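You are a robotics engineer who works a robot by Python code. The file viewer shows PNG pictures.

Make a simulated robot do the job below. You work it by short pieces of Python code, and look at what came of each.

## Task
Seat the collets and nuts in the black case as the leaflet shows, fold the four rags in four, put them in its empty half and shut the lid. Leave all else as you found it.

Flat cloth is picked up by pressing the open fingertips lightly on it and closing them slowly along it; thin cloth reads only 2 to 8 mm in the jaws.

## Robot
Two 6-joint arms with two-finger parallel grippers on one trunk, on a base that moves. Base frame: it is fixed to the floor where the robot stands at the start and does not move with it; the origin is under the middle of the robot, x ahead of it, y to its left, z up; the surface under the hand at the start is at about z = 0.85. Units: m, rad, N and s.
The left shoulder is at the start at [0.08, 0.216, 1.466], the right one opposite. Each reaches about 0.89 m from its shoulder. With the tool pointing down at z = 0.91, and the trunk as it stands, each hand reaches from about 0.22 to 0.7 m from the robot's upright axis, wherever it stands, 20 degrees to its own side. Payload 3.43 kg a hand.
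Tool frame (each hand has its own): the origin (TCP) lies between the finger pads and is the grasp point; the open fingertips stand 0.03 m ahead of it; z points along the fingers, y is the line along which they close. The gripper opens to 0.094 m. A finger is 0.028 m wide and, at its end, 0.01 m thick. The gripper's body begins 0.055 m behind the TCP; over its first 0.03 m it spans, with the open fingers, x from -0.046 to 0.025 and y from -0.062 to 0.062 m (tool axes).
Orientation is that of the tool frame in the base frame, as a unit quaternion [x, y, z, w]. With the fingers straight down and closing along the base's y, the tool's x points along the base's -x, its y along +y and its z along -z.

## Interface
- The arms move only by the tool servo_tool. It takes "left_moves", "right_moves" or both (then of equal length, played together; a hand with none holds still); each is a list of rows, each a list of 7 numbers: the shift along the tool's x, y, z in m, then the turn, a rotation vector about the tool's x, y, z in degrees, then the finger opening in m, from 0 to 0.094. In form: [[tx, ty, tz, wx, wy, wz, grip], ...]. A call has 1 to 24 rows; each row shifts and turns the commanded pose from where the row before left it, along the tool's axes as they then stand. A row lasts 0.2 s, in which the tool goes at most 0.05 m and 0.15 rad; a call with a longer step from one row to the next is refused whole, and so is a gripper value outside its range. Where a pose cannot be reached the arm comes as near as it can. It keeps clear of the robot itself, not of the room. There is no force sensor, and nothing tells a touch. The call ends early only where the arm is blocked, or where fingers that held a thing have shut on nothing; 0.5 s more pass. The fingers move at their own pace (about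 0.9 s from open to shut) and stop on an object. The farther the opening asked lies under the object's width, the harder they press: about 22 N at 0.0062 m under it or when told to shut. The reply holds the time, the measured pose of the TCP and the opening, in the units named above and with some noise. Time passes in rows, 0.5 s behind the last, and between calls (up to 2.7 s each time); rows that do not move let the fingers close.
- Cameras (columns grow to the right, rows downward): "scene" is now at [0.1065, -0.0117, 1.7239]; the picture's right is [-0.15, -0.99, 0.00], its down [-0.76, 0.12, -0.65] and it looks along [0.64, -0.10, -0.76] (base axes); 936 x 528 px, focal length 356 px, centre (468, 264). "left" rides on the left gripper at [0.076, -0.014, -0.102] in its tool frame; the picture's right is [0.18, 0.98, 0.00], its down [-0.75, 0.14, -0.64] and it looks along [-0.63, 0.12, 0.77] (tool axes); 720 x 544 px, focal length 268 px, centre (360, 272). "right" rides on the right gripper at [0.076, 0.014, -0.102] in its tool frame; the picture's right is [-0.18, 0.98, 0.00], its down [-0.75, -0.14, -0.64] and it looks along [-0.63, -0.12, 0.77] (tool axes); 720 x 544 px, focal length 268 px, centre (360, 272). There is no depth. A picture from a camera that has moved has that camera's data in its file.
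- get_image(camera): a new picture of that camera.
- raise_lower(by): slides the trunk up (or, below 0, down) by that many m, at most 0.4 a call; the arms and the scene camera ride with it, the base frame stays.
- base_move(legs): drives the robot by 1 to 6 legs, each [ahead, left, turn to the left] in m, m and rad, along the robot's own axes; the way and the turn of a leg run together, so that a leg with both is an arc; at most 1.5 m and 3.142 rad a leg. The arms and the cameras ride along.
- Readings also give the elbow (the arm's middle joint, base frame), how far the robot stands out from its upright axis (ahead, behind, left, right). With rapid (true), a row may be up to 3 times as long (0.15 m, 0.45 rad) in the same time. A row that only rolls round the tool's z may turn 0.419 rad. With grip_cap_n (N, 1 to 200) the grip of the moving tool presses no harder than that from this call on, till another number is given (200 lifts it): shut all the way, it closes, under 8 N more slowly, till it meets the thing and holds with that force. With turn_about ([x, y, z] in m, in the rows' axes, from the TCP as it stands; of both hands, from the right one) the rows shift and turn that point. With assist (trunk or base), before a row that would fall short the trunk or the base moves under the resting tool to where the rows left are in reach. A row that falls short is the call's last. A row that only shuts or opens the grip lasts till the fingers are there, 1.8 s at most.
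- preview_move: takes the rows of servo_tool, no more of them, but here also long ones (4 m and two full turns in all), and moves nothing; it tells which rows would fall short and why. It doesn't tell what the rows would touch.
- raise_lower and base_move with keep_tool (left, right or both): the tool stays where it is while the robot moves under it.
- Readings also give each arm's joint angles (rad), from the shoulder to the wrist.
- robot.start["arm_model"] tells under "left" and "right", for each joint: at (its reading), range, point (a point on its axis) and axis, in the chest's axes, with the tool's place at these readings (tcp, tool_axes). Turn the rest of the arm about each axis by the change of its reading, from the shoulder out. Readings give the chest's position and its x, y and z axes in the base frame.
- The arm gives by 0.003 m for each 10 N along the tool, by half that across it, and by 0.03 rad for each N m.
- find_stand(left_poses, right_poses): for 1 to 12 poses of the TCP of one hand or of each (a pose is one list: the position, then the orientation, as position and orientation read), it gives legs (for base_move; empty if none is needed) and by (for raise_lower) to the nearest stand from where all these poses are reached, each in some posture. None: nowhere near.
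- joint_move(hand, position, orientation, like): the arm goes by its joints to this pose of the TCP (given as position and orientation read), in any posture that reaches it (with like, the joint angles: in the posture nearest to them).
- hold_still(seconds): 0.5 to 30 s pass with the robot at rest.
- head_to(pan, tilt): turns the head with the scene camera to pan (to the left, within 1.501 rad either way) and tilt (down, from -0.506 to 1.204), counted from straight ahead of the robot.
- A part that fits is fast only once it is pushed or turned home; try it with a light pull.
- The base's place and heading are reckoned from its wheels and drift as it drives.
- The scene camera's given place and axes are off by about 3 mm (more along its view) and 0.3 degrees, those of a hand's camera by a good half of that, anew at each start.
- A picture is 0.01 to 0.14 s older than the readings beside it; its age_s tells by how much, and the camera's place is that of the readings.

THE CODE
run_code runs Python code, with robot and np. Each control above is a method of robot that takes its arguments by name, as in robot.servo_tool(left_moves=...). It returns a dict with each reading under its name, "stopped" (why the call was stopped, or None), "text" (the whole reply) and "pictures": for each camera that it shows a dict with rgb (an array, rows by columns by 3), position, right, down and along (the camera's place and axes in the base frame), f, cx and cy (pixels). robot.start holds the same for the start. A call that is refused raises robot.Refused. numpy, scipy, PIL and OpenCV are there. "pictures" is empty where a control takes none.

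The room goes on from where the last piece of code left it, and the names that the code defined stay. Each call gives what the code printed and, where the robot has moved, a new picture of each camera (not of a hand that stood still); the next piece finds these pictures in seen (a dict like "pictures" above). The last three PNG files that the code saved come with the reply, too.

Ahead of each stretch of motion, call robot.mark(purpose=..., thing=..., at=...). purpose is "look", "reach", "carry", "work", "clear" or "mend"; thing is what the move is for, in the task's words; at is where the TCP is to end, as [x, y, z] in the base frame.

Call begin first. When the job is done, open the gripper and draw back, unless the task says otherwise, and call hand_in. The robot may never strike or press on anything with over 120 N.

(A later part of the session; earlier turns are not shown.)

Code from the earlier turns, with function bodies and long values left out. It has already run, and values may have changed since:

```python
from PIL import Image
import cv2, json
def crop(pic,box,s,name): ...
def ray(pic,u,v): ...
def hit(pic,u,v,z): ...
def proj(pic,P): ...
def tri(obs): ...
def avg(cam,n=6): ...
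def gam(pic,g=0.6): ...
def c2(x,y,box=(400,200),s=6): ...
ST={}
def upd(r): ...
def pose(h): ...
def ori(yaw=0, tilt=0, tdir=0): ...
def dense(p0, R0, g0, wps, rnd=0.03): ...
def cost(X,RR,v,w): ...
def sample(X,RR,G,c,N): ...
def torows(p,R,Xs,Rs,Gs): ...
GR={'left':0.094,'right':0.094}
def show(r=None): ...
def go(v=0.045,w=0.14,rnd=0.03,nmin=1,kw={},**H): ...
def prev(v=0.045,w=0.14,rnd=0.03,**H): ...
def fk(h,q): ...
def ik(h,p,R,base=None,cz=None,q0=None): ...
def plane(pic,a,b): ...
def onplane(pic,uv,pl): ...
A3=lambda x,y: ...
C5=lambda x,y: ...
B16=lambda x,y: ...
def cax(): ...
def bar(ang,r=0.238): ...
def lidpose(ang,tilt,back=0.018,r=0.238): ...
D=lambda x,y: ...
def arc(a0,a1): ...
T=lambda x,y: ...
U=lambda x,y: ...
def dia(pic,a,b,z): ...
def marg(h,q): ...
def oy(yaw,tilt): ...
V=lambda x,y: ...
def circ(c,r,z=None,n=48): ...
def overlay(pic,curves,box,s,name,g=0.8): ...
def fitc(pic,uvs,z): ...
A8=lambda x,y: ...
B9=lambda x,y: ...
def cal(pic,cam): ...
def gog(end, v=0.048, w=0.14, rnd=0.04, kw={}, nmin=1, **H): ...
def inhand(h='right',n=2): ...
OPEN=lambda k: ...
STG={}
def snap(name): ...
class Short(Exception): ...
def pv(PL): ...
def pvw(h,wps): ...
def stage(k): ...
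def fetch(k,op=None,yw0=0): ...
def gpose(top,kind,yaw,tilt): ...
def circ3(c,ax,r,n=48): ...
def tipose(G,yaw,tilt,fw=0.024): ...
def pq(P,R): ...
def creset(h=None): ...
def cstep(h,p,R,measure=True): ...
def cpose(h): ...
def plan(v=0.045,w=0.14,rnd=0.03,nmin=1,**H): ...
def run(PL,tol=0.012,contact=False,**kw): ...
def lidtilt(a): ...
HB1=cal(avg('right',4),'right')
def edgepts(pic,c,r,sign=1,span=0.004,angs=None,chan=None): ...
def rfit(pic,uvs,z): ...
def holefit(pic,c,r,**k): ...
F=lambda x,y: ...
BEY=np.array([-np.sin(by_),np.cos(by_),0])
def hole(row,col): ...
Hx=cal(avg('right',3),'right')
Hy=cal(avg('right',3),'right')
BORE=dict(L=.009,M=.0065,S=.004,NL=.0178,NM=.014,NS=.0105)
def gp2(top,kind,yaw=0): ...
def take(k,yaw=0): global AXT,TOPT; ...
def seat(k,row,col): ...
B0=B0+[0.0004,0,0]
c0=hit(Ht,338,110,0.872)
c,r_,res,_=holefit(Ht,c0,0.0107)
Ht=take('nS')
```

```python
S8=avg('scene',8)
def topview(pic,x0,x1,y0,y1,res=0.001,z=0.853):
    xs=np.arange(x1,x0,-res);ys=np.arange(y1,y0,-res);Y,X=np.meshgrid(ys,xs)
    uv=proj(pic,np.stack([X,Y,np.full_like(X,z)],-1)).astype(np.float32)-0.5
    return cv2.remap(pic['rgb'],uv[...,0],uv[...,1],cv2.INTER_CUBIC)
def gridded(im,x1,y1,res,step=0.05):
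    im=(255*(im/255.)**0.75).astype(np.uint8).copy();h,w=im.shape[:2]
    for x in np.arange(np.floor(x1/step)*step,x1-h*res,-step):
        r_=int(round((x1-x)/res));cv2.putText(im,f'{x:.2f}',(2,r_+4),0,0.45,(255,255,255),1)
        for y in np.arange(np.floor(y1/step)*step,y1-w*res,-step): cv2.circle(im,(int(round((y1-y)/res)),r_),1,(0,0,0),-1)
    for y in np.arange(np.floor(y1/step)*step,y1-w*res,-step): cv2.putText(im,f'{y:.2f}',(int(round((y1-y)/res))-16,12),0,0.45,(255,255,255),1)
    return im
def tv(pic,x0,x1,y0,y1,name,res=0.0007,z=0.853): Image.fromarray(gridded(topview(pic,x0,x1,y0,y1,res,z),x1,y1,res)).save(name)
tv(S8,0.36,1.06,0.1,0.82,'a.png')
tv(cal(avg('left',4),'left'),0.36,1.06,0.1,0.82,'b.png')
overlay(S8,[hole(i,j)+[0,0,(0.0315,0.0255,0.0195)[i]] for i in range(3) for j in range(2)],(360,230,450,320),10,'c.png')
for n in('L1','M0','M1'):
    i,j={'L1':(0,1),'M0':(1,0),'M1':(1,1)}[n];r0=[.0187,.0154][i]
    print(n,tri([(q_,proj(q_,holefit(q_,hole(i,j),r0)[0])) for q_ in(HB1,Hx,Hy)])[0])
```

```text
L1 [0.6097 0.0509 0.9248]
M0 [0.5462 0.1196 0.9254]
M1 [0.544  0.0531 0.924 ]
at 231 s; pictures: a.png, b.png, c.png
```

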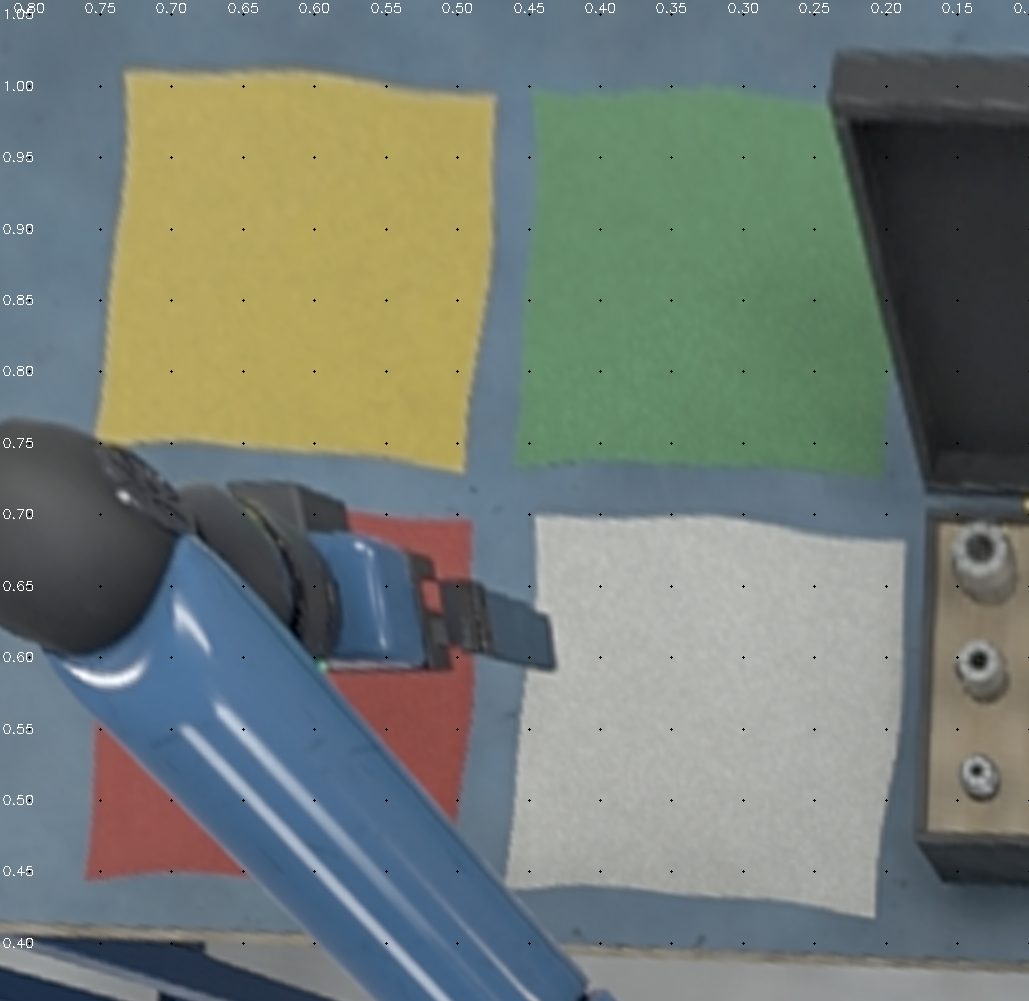

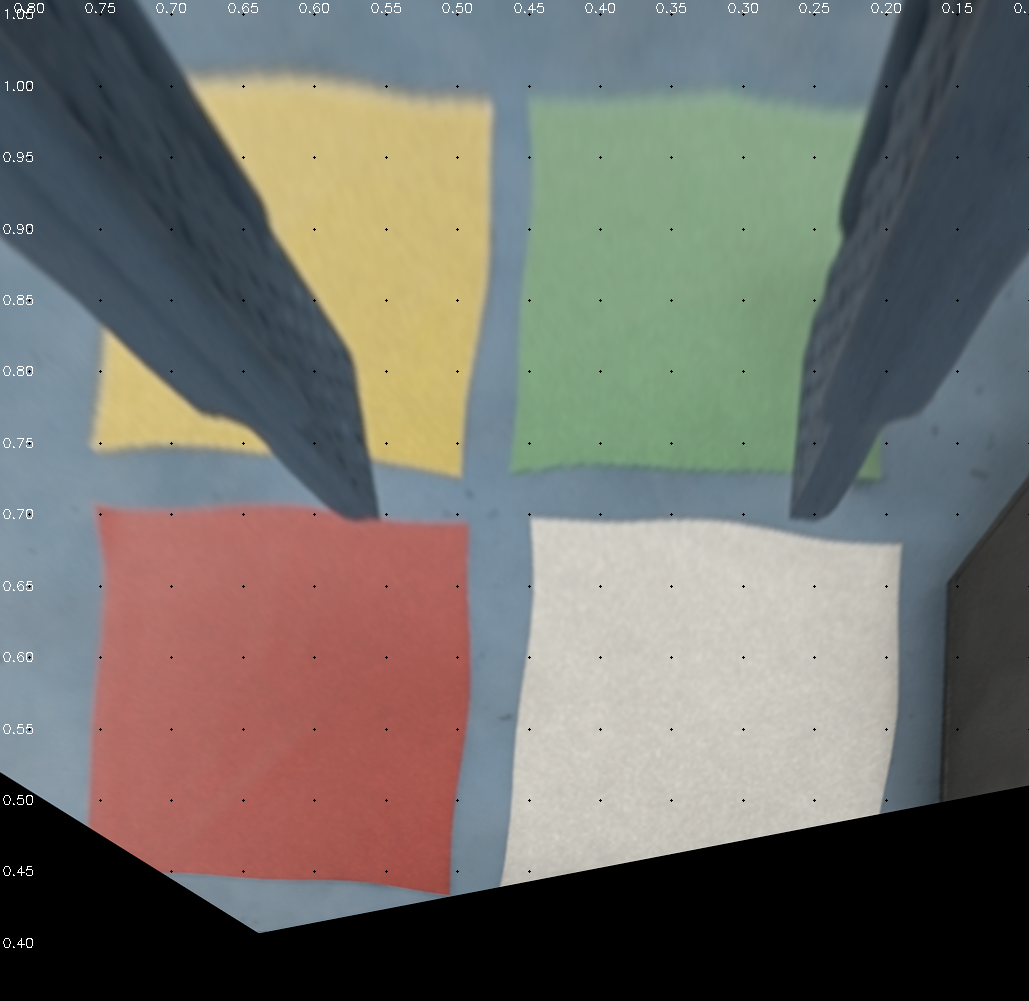

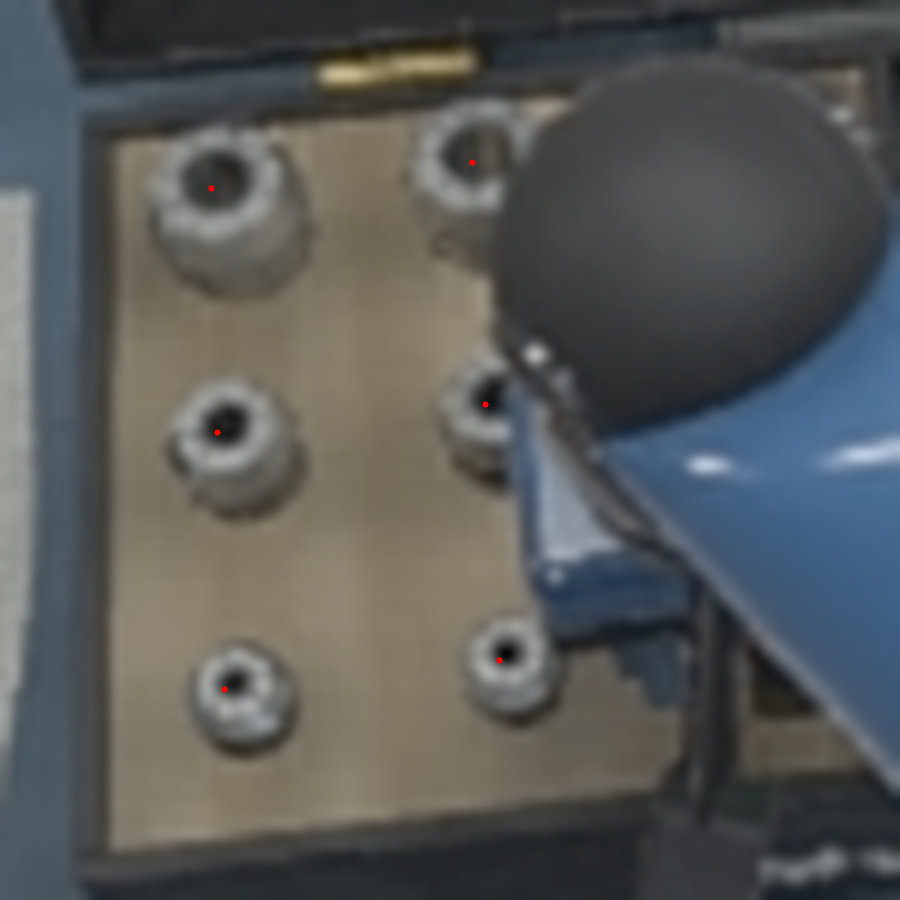

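```python
TAB=0.851
RAG=dict(red=(np.array([0.569,0.628]),-2.3),white=(np.array([0.558,0.329]),-4.3),green=(np.array([0.859,0.327]),-2.4),yellow=(np.array([0.868,0.616]),-4.2))
def tip(T,R): return np.array(T,float)-R.apply([0,0,0.03]),R
def axes(yw): a=np.radians(yw);return np.array([np.cos(a),np.sin(a),0]),np.array([-np.sin(a),np.cos(a),0])
CC=hole(1,1)-0.206*BEY;print(CC)
T=[]
for n in('red','white'):
    c,yw=RAG[n];ex,ey=axes(yw);c=np.array([*c,TAB])
    for h,s in(('left',1),('right',-1)):
        for dx,dz,t in((0,0,0),(0.04,0.155,8),(-0.10,0.018,38)): T.append((n,h,*tip(c+ey*0.1*s+ex*dx+[0,0,dz],ori(yw-90,t,yw))))
for dy,z,t in((0,1.11,25),(-0.06,1.0,10),(0.06,0.87,0)): T.append(('case','right',*tip([CC[0],CC[1]+dy,z],oy(0,t))))
T+=[('drag','right',*tip([0.755,0.33,TAB],oy(0,15))),('drag','left',*tip([0.765,0.625,TAB],oy(0,15)))]
for b,cz in(((0.12,0.42,0),1.5),((0.12,0.42,0),1.47),((0.13,0.40,0),1.5)):
    o={}
    for n,h,P,R in T:
        q,e,pts=ik(h,P,R,base=b,cz=cz,q0=[0,.3,0,1.5,0,-1.8,1.0]);o.setdefault(n+h[0],[]).append(round(float(marg(h,q) if e<1e-3 else -e),2))
    print(b,cz,o)
```

```text
[ 0.5357 -0.1526  0.9245]
(0.12, 0.42, 0) 1.5 {'redl': [0.5, 0.16, 0.47], 'redr': [0.59, 0.25, 0.01], 'whitel': [0.53, 0.18, 0.82], 'whiter': [0.48, 0.14, 0.54], 'caser': [0.09, 0.3, 0.5], 'dragr': [0.38], 'dragl': [0.42]}
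(0.12, 0.42, 0) 1.47 {'redl': [0.4, 0.07, 0.52], 'redr': [0.52, 0.16, 0.07], 'whitel': [0.43, 0.1, 0.73], 'whiter': [0.39, 0.05, 0.51], 'caser': [0.01, 0.21, 0.4], 'dragr': [0.56], 'dragl': [0.6]}
(0.13, 0.4, 0) 1.5 {'redl': [0.5, 0.16, 0.34], 'redr': [0.55, 0.25, -0.0], 'whitel': [0.51, 0.17, 0.76], 'whiter': [0.48, 0.14, 0.48], 'caser': [0.07, 0.26, 0.47], 'dragr': [0.41], 'dragl': [0.5]}
at 231 s; pictures: none, as the robot has not moved
```

```python
def scal(pic): q=dict(pic);q['position']=np.array(pic['position'])+[-0.0015,0.0025,0];return q
P,R=cpose('right');Rp=ori(-92,12,0)
robot.mark(purpose="reach",thing="red rag",at=[0.57,0.53,0.88])
go(right=[(P+[0,0,0.05],None),([0.50,0.075,1.025],Rp,0.055)],left=[([0.50,0.275,1.025],Rp,0.055)],rnd=0.04,w=0.148)
upd(robot.base_move(legs=[[0.06,0.452,0.005]]));creset();show()
upd(robot.head_to(pan=0.0,tilt=1.0))
S9=scal(avg('scene',6));tv(S9,0.36,1.06,0.1,0.82,'a.png')
tv(cal(avg('left',3),'left'),0.36,0.8,0.1,0.82,'b.png')
```

```text
left [0.5623 0.7435 1.0252] z [ 0.21   0.    -0.978] y [ 0.977 -0.037  0.209] w 0.055 q [0.251, -0.019, 0.0, 1.986, 0.051, -1.763, -1.841]
right [0.5633 0.5434 1.0246] z [ 0.207 -0.002 -0.978] y [ 0.978 -0.037  0.207] w 0.0562 q [-0.766, 0.298, 0.0, 1.578, -0.147, -1.724, 2.335]
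t 238.3 base [0.1138, 0.4456, -0.004] chest [0.1118, 0.4456, 1.5005] stopped None
at 239 s; pictures: scene, right, left, a.png, b.png
```

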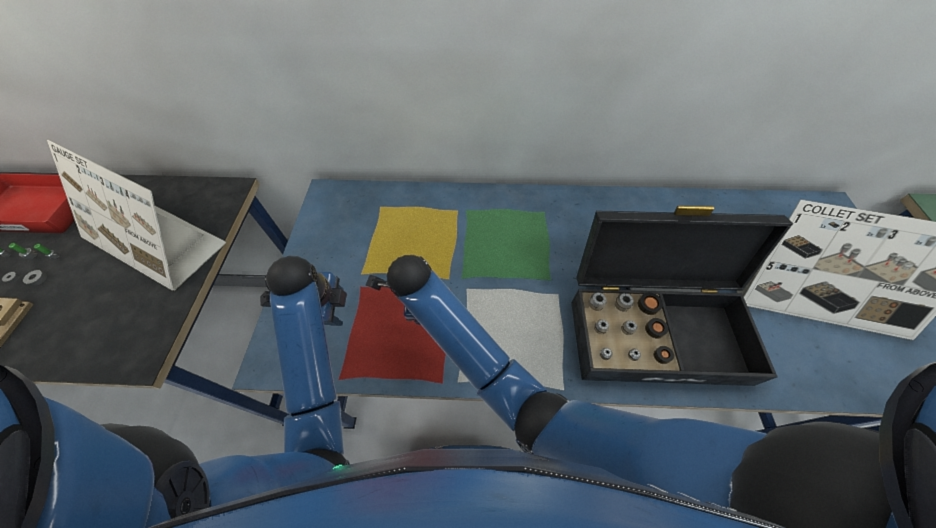

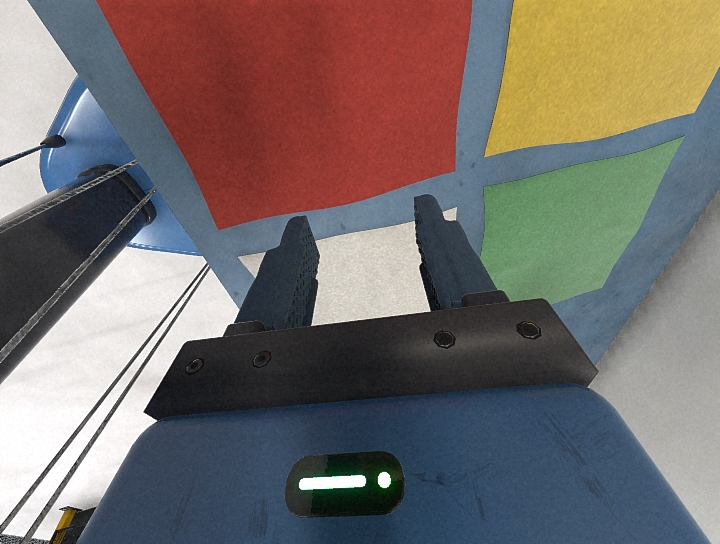

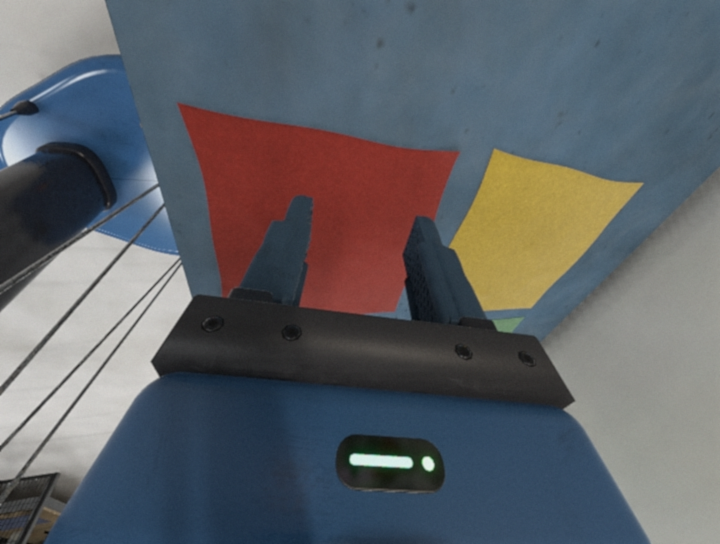

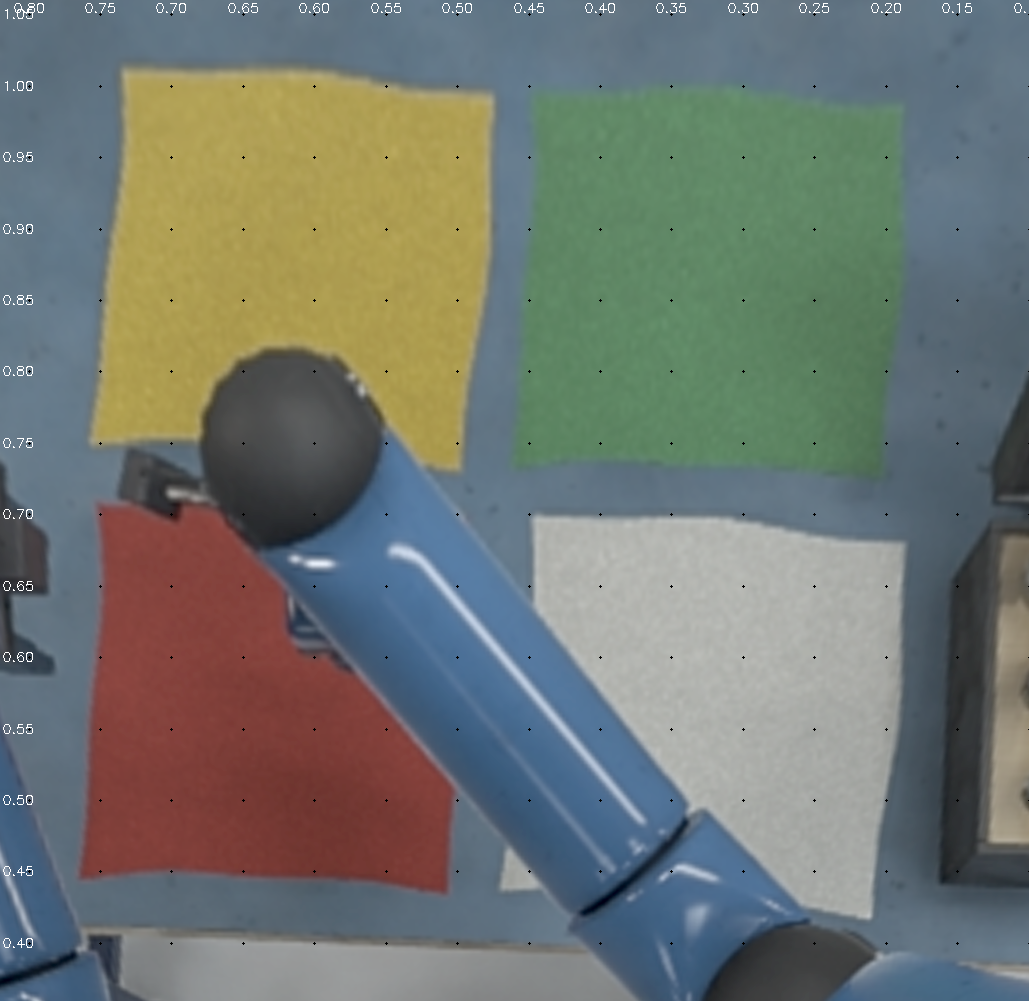

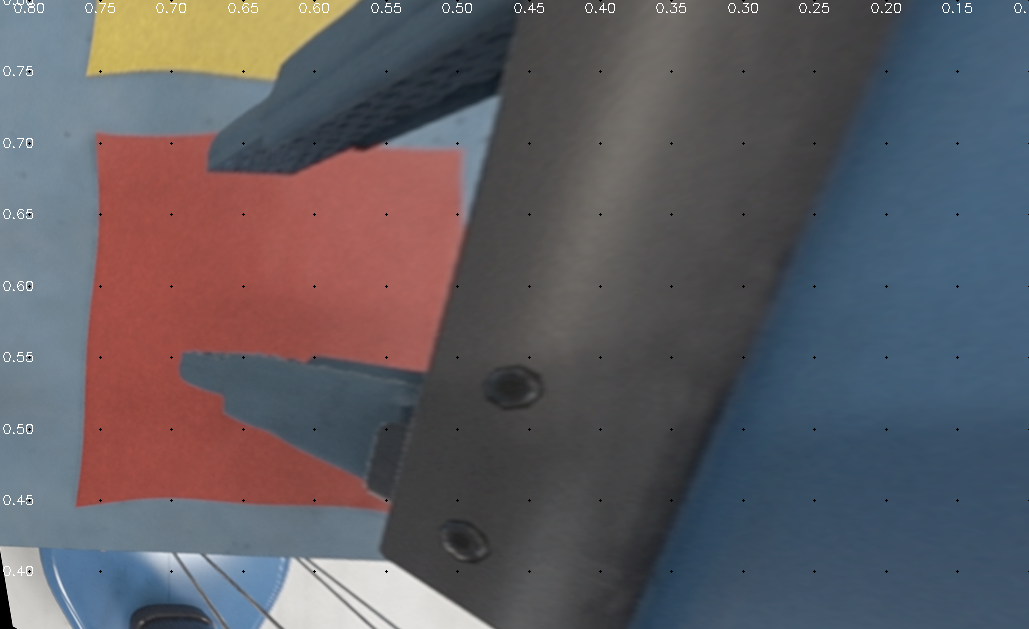

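```python
RAG['red']=(np.array([0.572,0.629]),-2.3)
def close_slow(hs,g0,step=0.007,cap=None):
    gs=list(np.arange(g0-step,0.0125,-step))+[0.0,0.0]
    kw={} if cap is None else dict(grip_cap_n=cap)
    r=upd(robot.servo_tool(**{h+'_moves':[[0,0,0,0,0,0,float(g)] for g in gs] for h in hs},**kw))
    for h in hs: GR[h]=0.0
    print('closed',[ST[h+'_gripper_width'] for h in hs],r['stopped']);return r
def pinch1(n,half=0.098,press=0.0008,op=0.055,via=None):
    c,yw=RAG[n];ex,ey=axes(yw);c=np.array([*c,TAB]);R=ori(yw-90);H={};G={}
    for h,s in(('left',1),('right',-1)):
        G[h]=tip(c+ey*half*s-[0,0,press],R)[0]
        H[h]=(via[h] if via else [])+[(G[h]+[0,0,0.04],R,op),(G[h],R,op,0.004)]
    robot.mark(purpose="reach",thing=n+" rag",at=list(map(float,G['right'])))
    go(**H,kw=dict(contact=True),w=0.148);print('press',{h:pose(h)[0]-G[h] for h in G})
    robot.mark(purpose="work",thing=n+" rag",at=list(map(float,G['right'])))
    close_slow(('left','right'),op,cap=22)
pinch1('red');show()
```

```text
press {'left': array([-0.0006, -0.0011,  0.0015]), 'right': array([ 0.0001, -0.0009,  0.0017])}
closed [0.0028, 0.0028] None
left [0.575  0.7257 0.8816] z [-0.001  0.004 -1.   ] y [ 0.999 -0.037 -0.001] w 0.0028 q [0.173, 0.105, 0.0, 1.4, -0.005, -1.508, -1.777]
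right [0.5674 0.5301 0.8819] z [ 0.006 -0.    -1.   ] y [ 0.999 -0.04   0.006] w 0.0028 q [-0.681, 0.408, 0.0, 0.974, -0.003, -1.379, 2.286]
t 251.2 base [0.1138, 0.4454, -0.004] chest [0.1106, 0.4436, 1.5005] stopped None
at 251 s; pictures: scene, right, left
```

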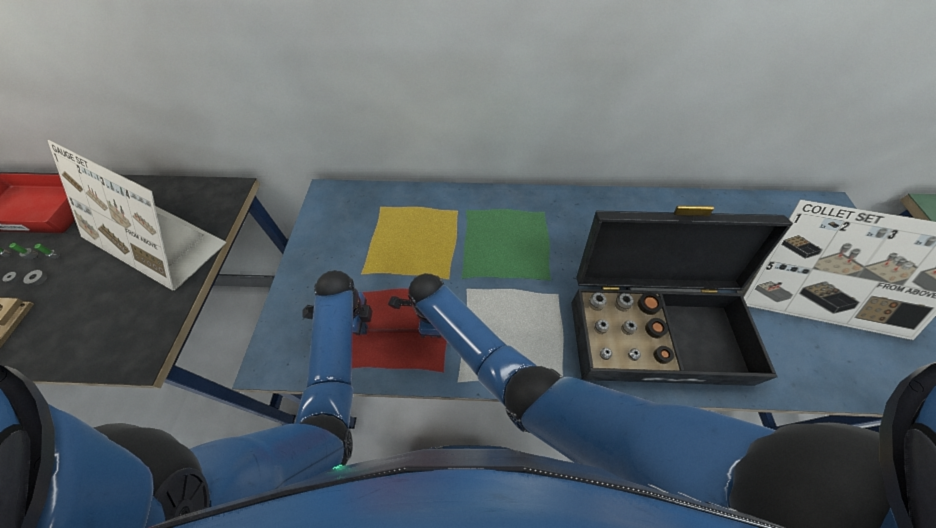

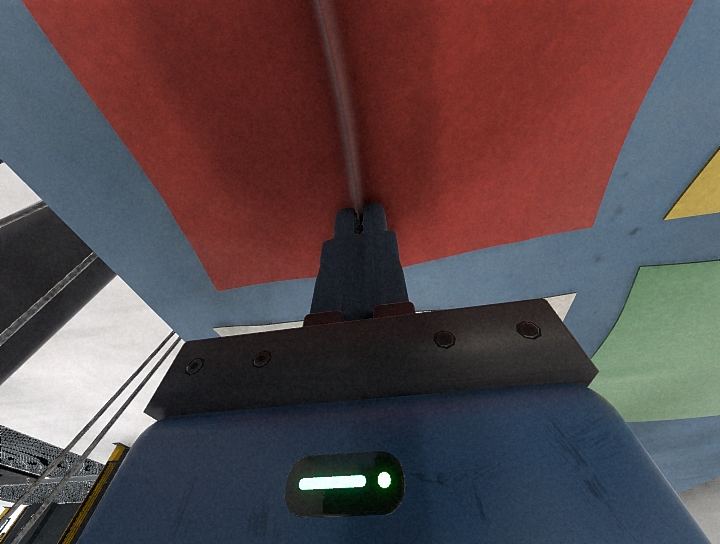

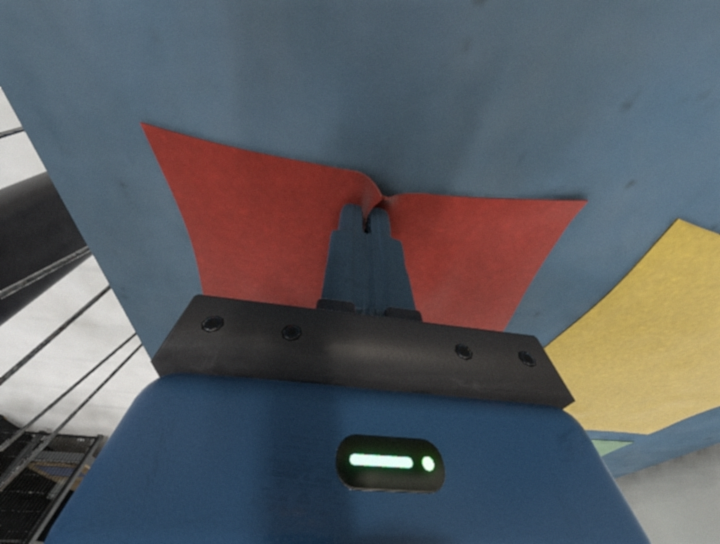

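```python
Sx=scal(avg('scene',4));tv(Sx,0.38,0.8,0.42,0.84,'a.png',res=0.0005)
def lift1(n,xh=0.665,hz=0.14,dy=0.0):
    c,yw=RAG[n];ex,ey=axes(yw);H={}
    for h in('left','right'):
        P,R=cpose(h);T=P+R.apply([0,0,0.03]);T[2]=TAB;d=ex*(xh-c[0])+ey*dy
        H[h]=[tip(T+d*0.25+[0,0,hz*0.7],ori(yw-90,2,yw)),(*tip(T+d+[0,0,hz],ori(yw-90,5,yw)),None,0.008)]
    robot.mark(purpose="work",thing=n+" rag",at=list(map(float,H['right'][-1][0])))
    go(**H,v=0.028,rnd=0.05)
lift1('red');show()
```

```text
left [0.6667 0.7226 1.021 ] z [ 0.088 -0.002 -0.996] y [ 0.995 -0.037  0.088] w 0.0028 q [0.143, 0.312, 0.0, 1.559, 0.014, -1.785, -1.742]
right [0.6582 0.5264 1.0209] z [ 0.085 -0.002 -0.996] y [ 0.996 -0.038  0.085] w 0.0028 q [-0.59, 0.548, 0.0, 1.185, -0.047, -1.663, 2.19]
t 253.8 base [0.1138, 0.4454, -0.004] chest [0.1119, 0.4441, 1.5005] stopped None
at 254 s; pictures: scene, right, left, a.png
```

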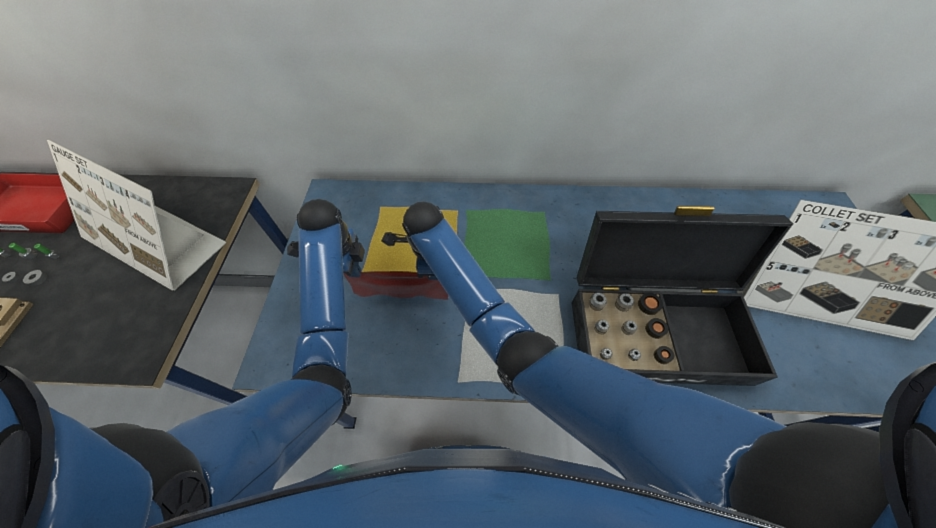

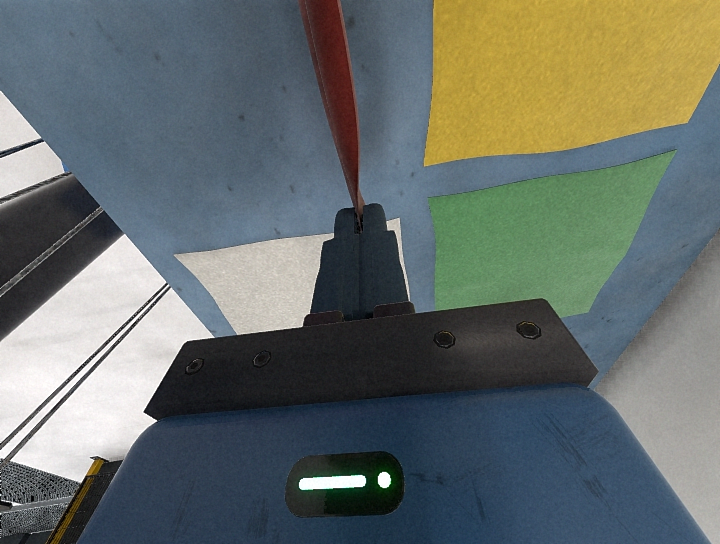

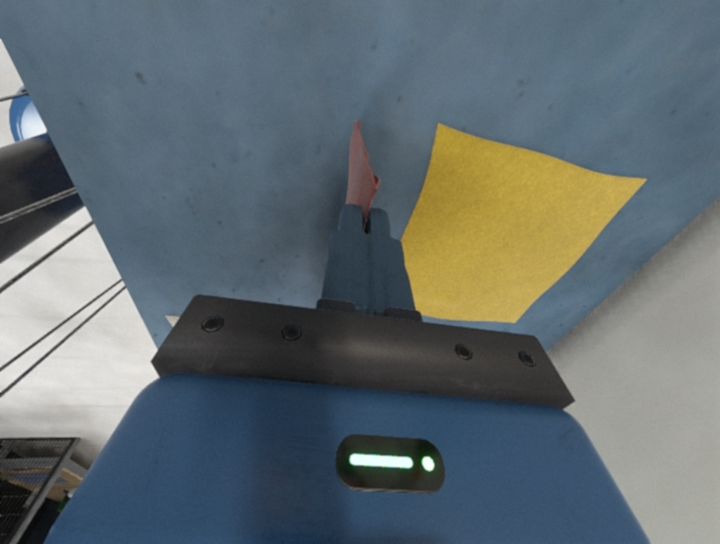

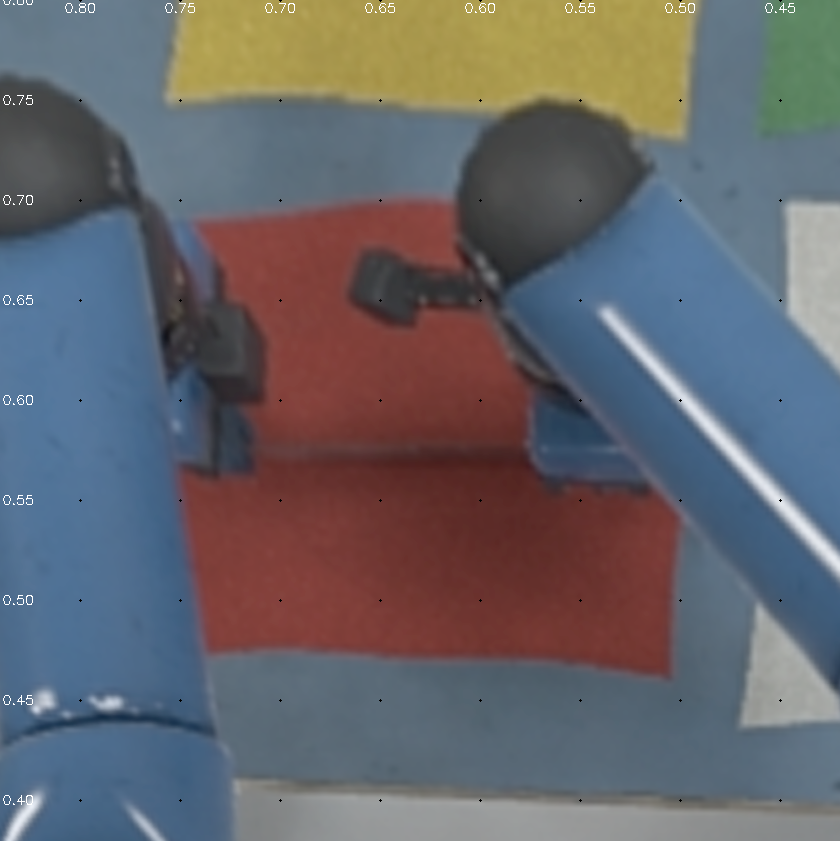

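```python
def lay1(n,dy=0.0,tl=35):
    c,yw=RAG[n];ex,ey=axes(yw);H={}
    for h in('left','right'):
        P,R=cpose(h);T=P+R.apply([0,0,0.03]);T[2]=TAB
        H[h]=[tip(T-ex*d+ey*dy*d/0.15+[0,0,z],ori(yw-90,t,yw)) for d,z,t in((0.035,0.117,10),(0.082,0.085,19),(0.124,0.047,tl-6))]+[(*tip(T-ex*0.15+ey*dy+[0,0,0.016],ori(yw-90,tl,yw)),None,0.005)]
    robot.mark(purpose="work",thing=n+" rag",at=list(map(float,H['right'][-1][0])))
    gog({'left':0.02,'right':0.02},**H,v=0.024,rnd=0.03)
lay1('red');show()
```

```text
Traceback (most recent call last):
  File "code64", line 9, in <module>
    lay1('red');show()
    ~~~~^^^^^^^
  File "code64", line 8, in lay1
    gog({'left':0.02,'right':0.02},**H,v=0.024,rnd=0.03)
    ~~~^^^^^^^^^^^^^^^^^^^^^^^^^^^^^^^^^^^^^^^^^^^^^^^^^
  File "code28", line 19, in gog
    return run(PL,**kw)
  File "code44", line 28, in run
    if 'every row is in reach' not in t or 'short' in t: raise Short('preview: '+t)
                                                         ^^^^^^^^^^^^^^^^^^^^^^^^^^
Short: preview: right hand would fall short: row 9, 10 (row 9: the arm would meet the robot's body; short by 0.007 m and 0.017 rad; the last pose is in reach with the trunk moved by -0.05 m; with assist the robot looks for a place from which the rows are in reach)
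at 254 s; pictures: scene
```

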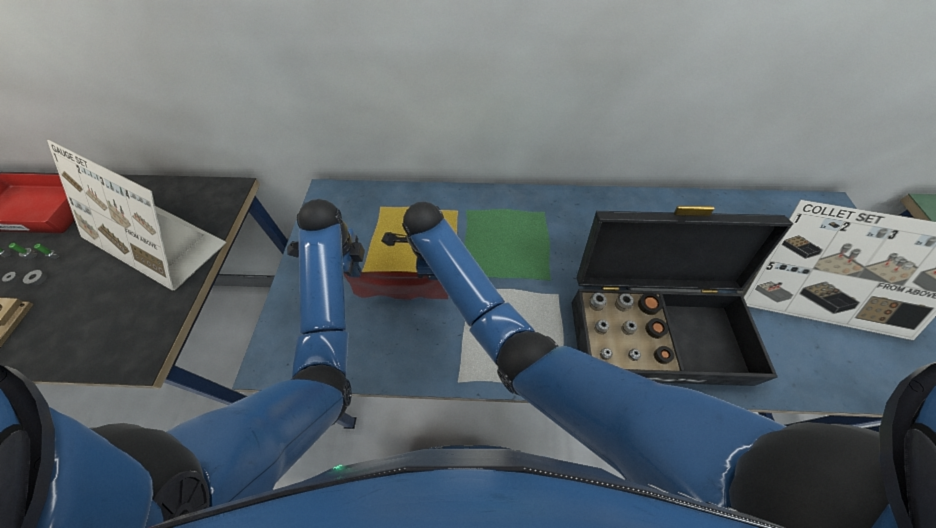

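```python
lay1('red',tl=27);show()
```

```text
left [0.5046 0.7288 0.8943] z [ 0.453 -0.018 -0.891] y [ 0.89  -0.038  0.454] w 0.0197 q [0.326, -0.326, 0.0, 1.798, 0.187, -1.033, -1.995]
right [0.497  0.5326 0.8937] z [ 0.452 -0.016 -0.892] y [ 0.891 -0.038  0.453] w 0.0197 q [-0.967, 0.068, 0.0, 1.415, -0.414, -1.241, 2.663]
t 257.2 base [0.1138, 0.4454, -0.004] chest [0.1116, 0.4441, 1.5005] stopped None
at 257 s; pictures: scene, right, left
```

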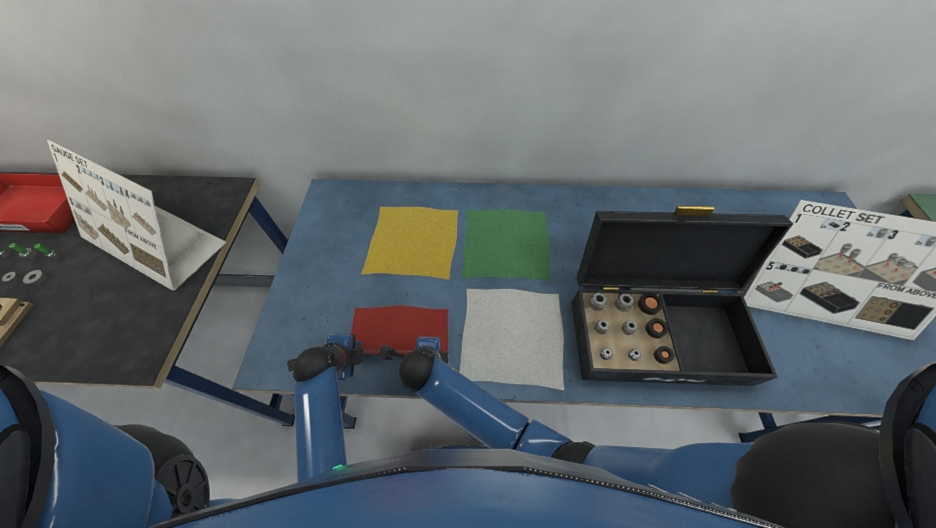

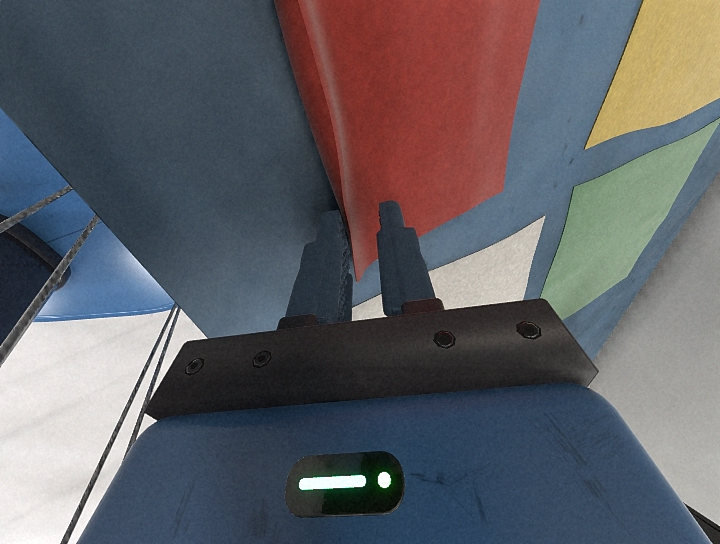

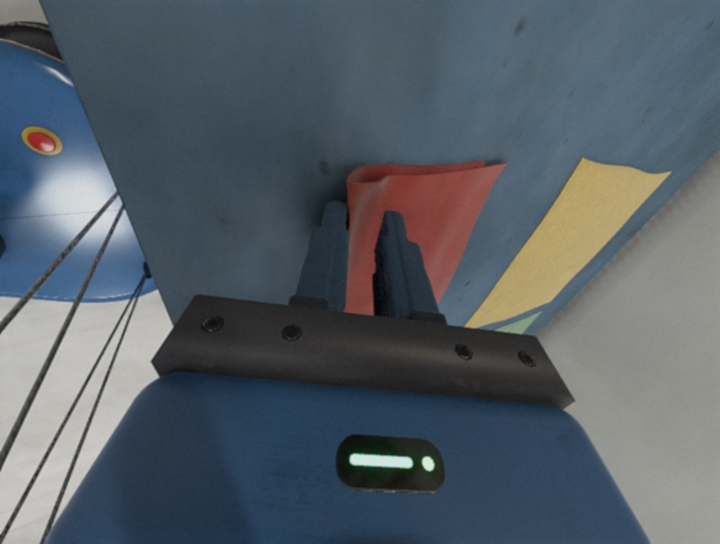

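```python
Sx=scal(avg('scene',4));tv(Sx,0.44,0.72,0.45,0.82,'a.png',res=0.0004)
tv(cal(avg('left',3),'left'),0.44,0.72,0.45,0.82,'b.png',res=0.0004)
```

```text
at 257 s; pictures: a.png, b.png
```

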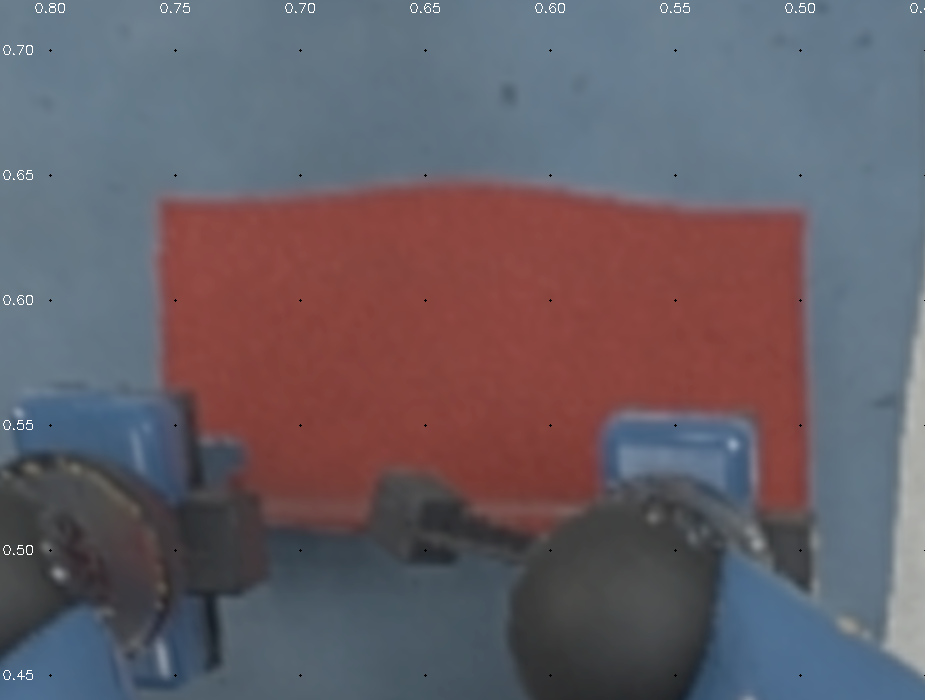

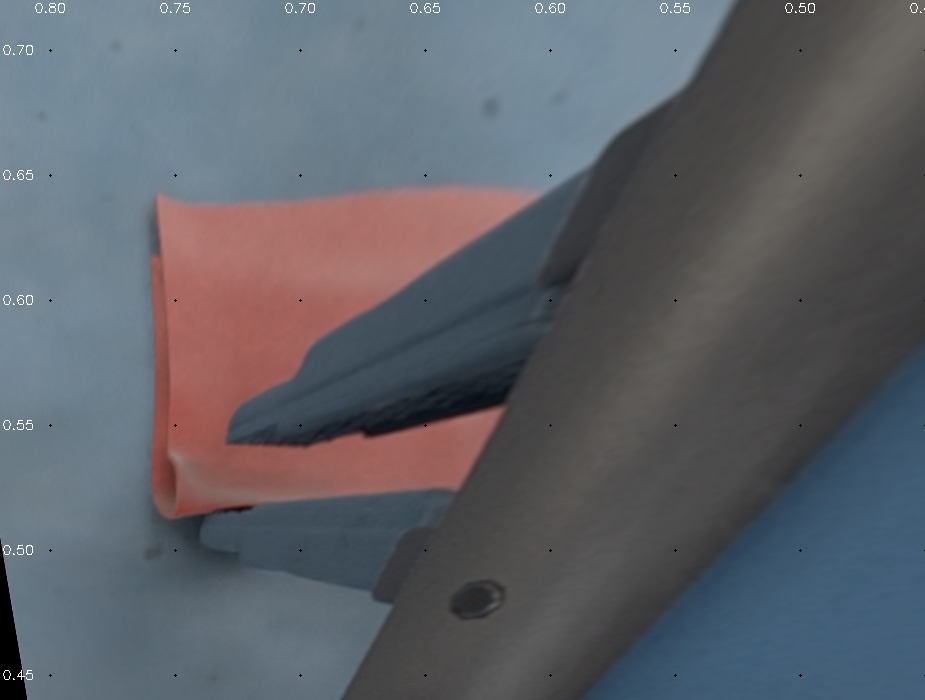

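```python
def pinch2(n,c,yw,lpark,op=0.05,press=0.0012):
    P,R=cpose('right');Pl,Rl=cpose('left');Rg=ori(yw);G=tip([c[0],c[1],TAB-press],Rg)[0]
    robot.mark(purpose="reach",thing=n+" rag",at=list(map(float,G)))
    go(right=[(P+[0.0,0,0.04],ori(RAG[n][1]-88,20,0)),(G+[0,-0.02,0.06],ori(yw-15,3,0),op),(G+[0,0,0.025],Rg),(G,Rg,op,0.004)],
       left=[(Pl+[0.0,0.0,0.04],ori(RAG[n][1]-90,20,0)),(np.array(lpark)-[0,0.01,0.01],ori(-92,8,0),0.05),(lpark,ori(-92,8,0))],w=0.148,kw=dict(contact=True))
    print('press',pose('right')[0]-G)
    robot.mark(purpose="work",thing=n+" rag",at=list(map(float,G)))
    close_slow(('right',),op)
pinch2('red',(0.572,0.6275),-0.7,[0.56,0.82,0.98]);show()
```

```text
Traceback (most recent call last):
  File "code67", line 10, in <module>
    pinch2('red',(0.572,0.6275),-0.7,[0.56,0.82,0.98]);show()
    ~~~~~~^^^^^^^^^^^^^^^^^^^^^^^^^^^^^^^^^^^^^^^^^^^^
  File "code67", line 5, in pinch2
    go(right=[(P+[0.0,0,0.04],ori(RAG[n][1]-88,20,0)),(G+[0,-0.02,0.06],ori(yw-15,3,0),op),(G+[0,0,0.025],Rg),(G,Rg,op,0.004)],
    ~~^^^^^^^^^^^^^^^^^^^^^^^^^^^^^^^^^^^^^^^^^^^^^^^^^^^^^^^^^^^^^^^^^^^^^^^^^^^^^^^^^^^^^^^^^^^^^^^^^^^^^^^^^^^^^^^^^^^^^^^^^
  File "code7", line 64, in go
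    def go(v=0.045,w=0.14,rnd=0.03,nmin=1,kw={},**H): return run(plan(v,w,rnd,nmin,**H),**kw)
                                                             ~~~^^^^^^^^^^^^^^^^^^^^^^^^^^^^^
  File "code44", line 28, in run
    if 'every row is in reach' not in t or 'short' in t: raise Short('preview: '+t)
                                                         ^^^^^^^^^^^^^^^^^^^^^^^^^^
Short: preview: right hand would fall short: row 15 (row 15: the arm is stretched; short by 0.01 m and 0.0 rad; the last pose is in reach with the trunk moved by -0.1 m; with assist the robot looks for a place from which the rows are in reach)
at 257 s; pictures: scene
```

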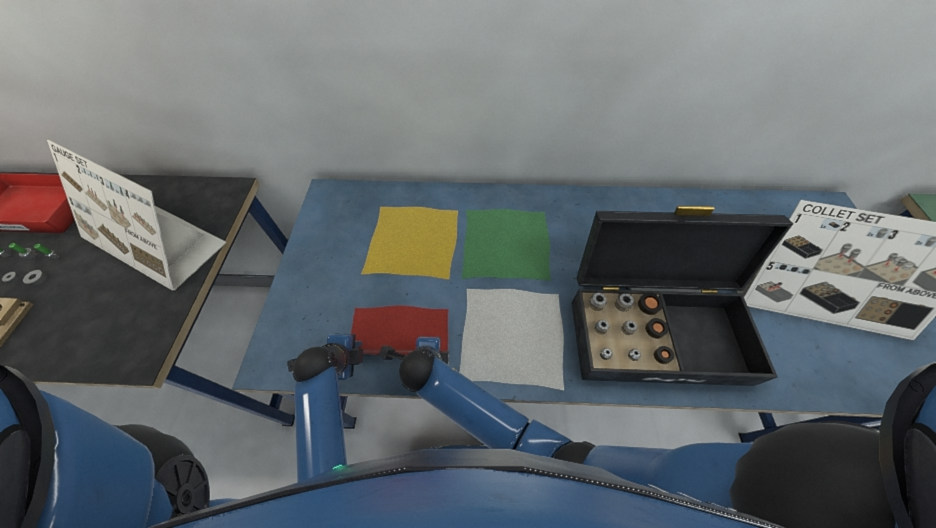

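```python
n='red';c=(0.572,0.6275);yw=-0.7;op=0.05
P,R=cpose('right');Pl,Rl=cpose('left');Rg=ori(yw);G=tip([c[0],c[1],TAB-0.0012],Rg)[0]
robot.mark(purpose="reach",thing="red rag",at=list(map(float,G)))
go(right=[(P+[0.0,0,0.04],ori(-90,20,0)),(G+[0,0,0.065],Rg,op)],left=[(Pl+[0,0,0.04],ori(-92,20,0)),([0.56,0.82,1.01],ori(-92,10,0),0.05)],w=0.148)
upd(robot.raise_lower(by=-0.035));creset()
go(right=[(G,Rg,op,0.004)],kw=dict(contact=True));print('press',pose('right')[0]-G)
robot.mark(purpose="work",thing="red rag",at=list(map(float,G)))
close_slow(('right',),op);show()
HLx=avg('left',2);Image.fromarray(HLx['rgb']).save('a.png')
```

```text
press [0.0002 0.0007 0.0027]
closed [0.01] None
left [0.5602 0.8193 0.9756] z [ 0.173 -0.002 -0.985] y [ 0.984 -0.038  0.173] w 0.0497 q [0.454, 0.058, 0.0, 1.855, 0.079, -1.756, -2.039]
right [0.5723 0.6283 0.8825] z [ 0.004 -0.    -1.   ] y [0.012 1.    0.   ] w 0.01 q [-0.813, 0.679, 0.0, 0.627, -0.003, -1.302, 0.824]
t 266.9 base [0.1138, 0.4454, -0.004] chest [0.1111, 0.4439, 1.4655] stopped None
at 267 s; pictures: scene, right, left, a.png
```

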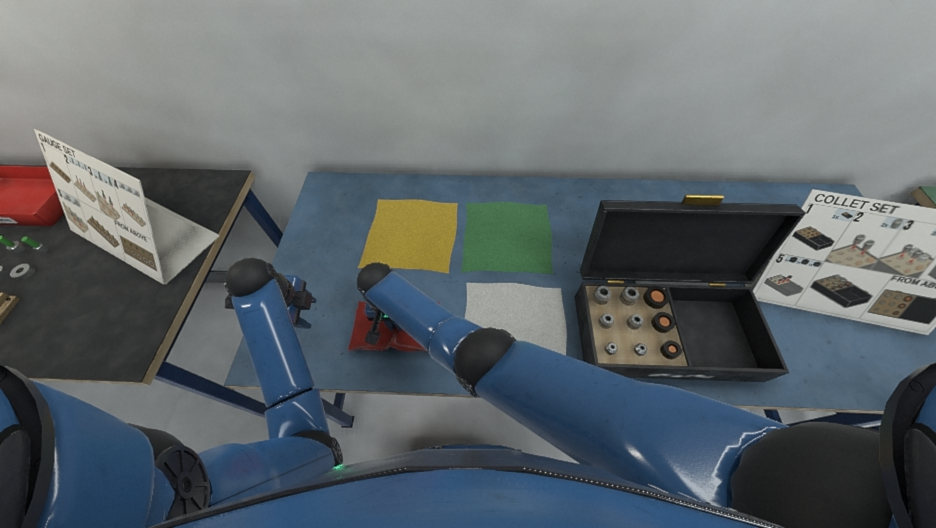

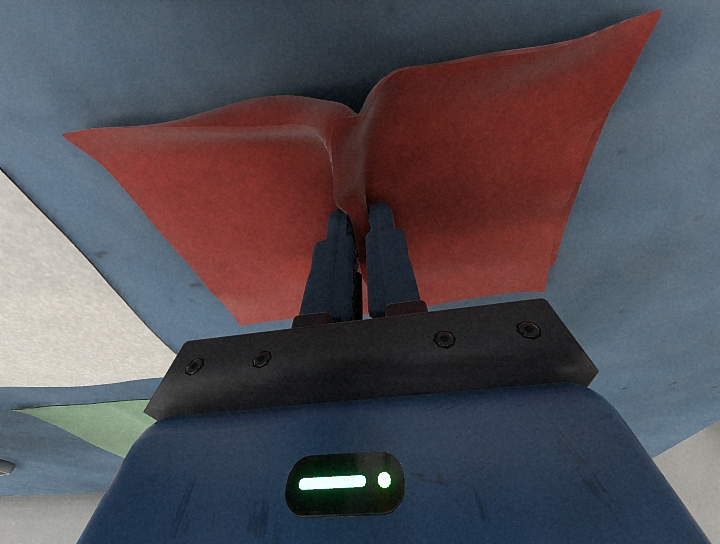

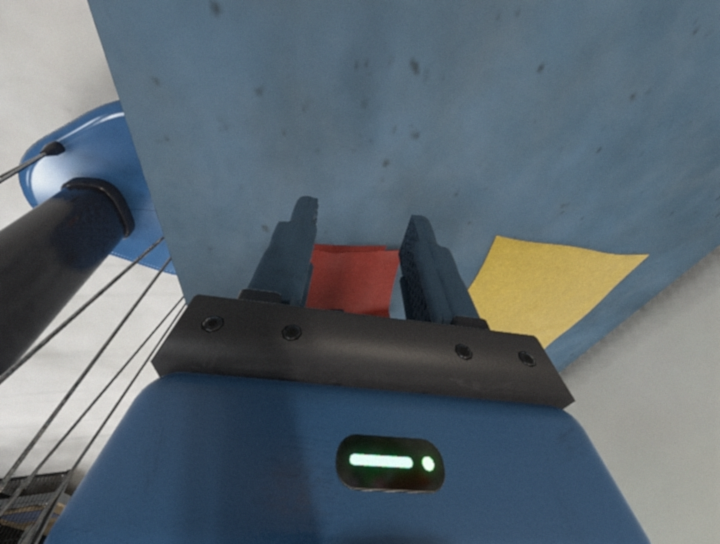

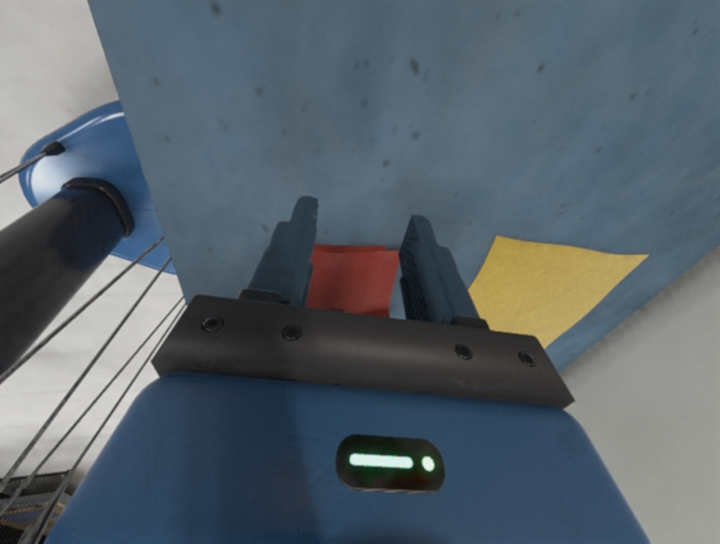

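```python
tv(cal(avg('right',3),'right'),0.46,0.70,0.47,0.79,'a.png',res=0.0004)
tv(cal(HLx,'left'),0.46,0.70,0.6,0.82,'b.png',res=0.0004)
P,R=cpose('right');T=P+R.apply([0,0,0.03])
robot.mark(purpose="work",thing="red rag",at=[0.57,0.58,1.03])
go(right=[tip(T+[0,-0.008,0.09],oy(0,2)),(*tip(T+[0,-0.03,0.15],oy(0,8)),None,0.01)],v=0.026,rnd=0.05);show()
Image.fromarray(avg('left',2)['rgb']).save('c.png')
```

```text
left [0.5605 0.8196 0.9754] z [ 0.172 -0.    -0.985] y [ 0.984 -0.038  0.172] w 0.0497 q [0.454, 0.058, 0.0, 1.855, 0.079, -1.756, -2.039]
right [0.5669 0.5972 1.0293] z [ 0.142  0.002 -0.99 ] y [0.002 1.    0.002] w 0.0098 q [-0.82, 0.464, 0.0, 1.457, -0.105, -1.822, 0.787]
t 268.7 base [0.1138, 0.4454, -0.004] chest [0.1117, 0.4442, 1.4655] stopped None
at 269 s; pictures: scene, right, a.png, b.png, c.png
```

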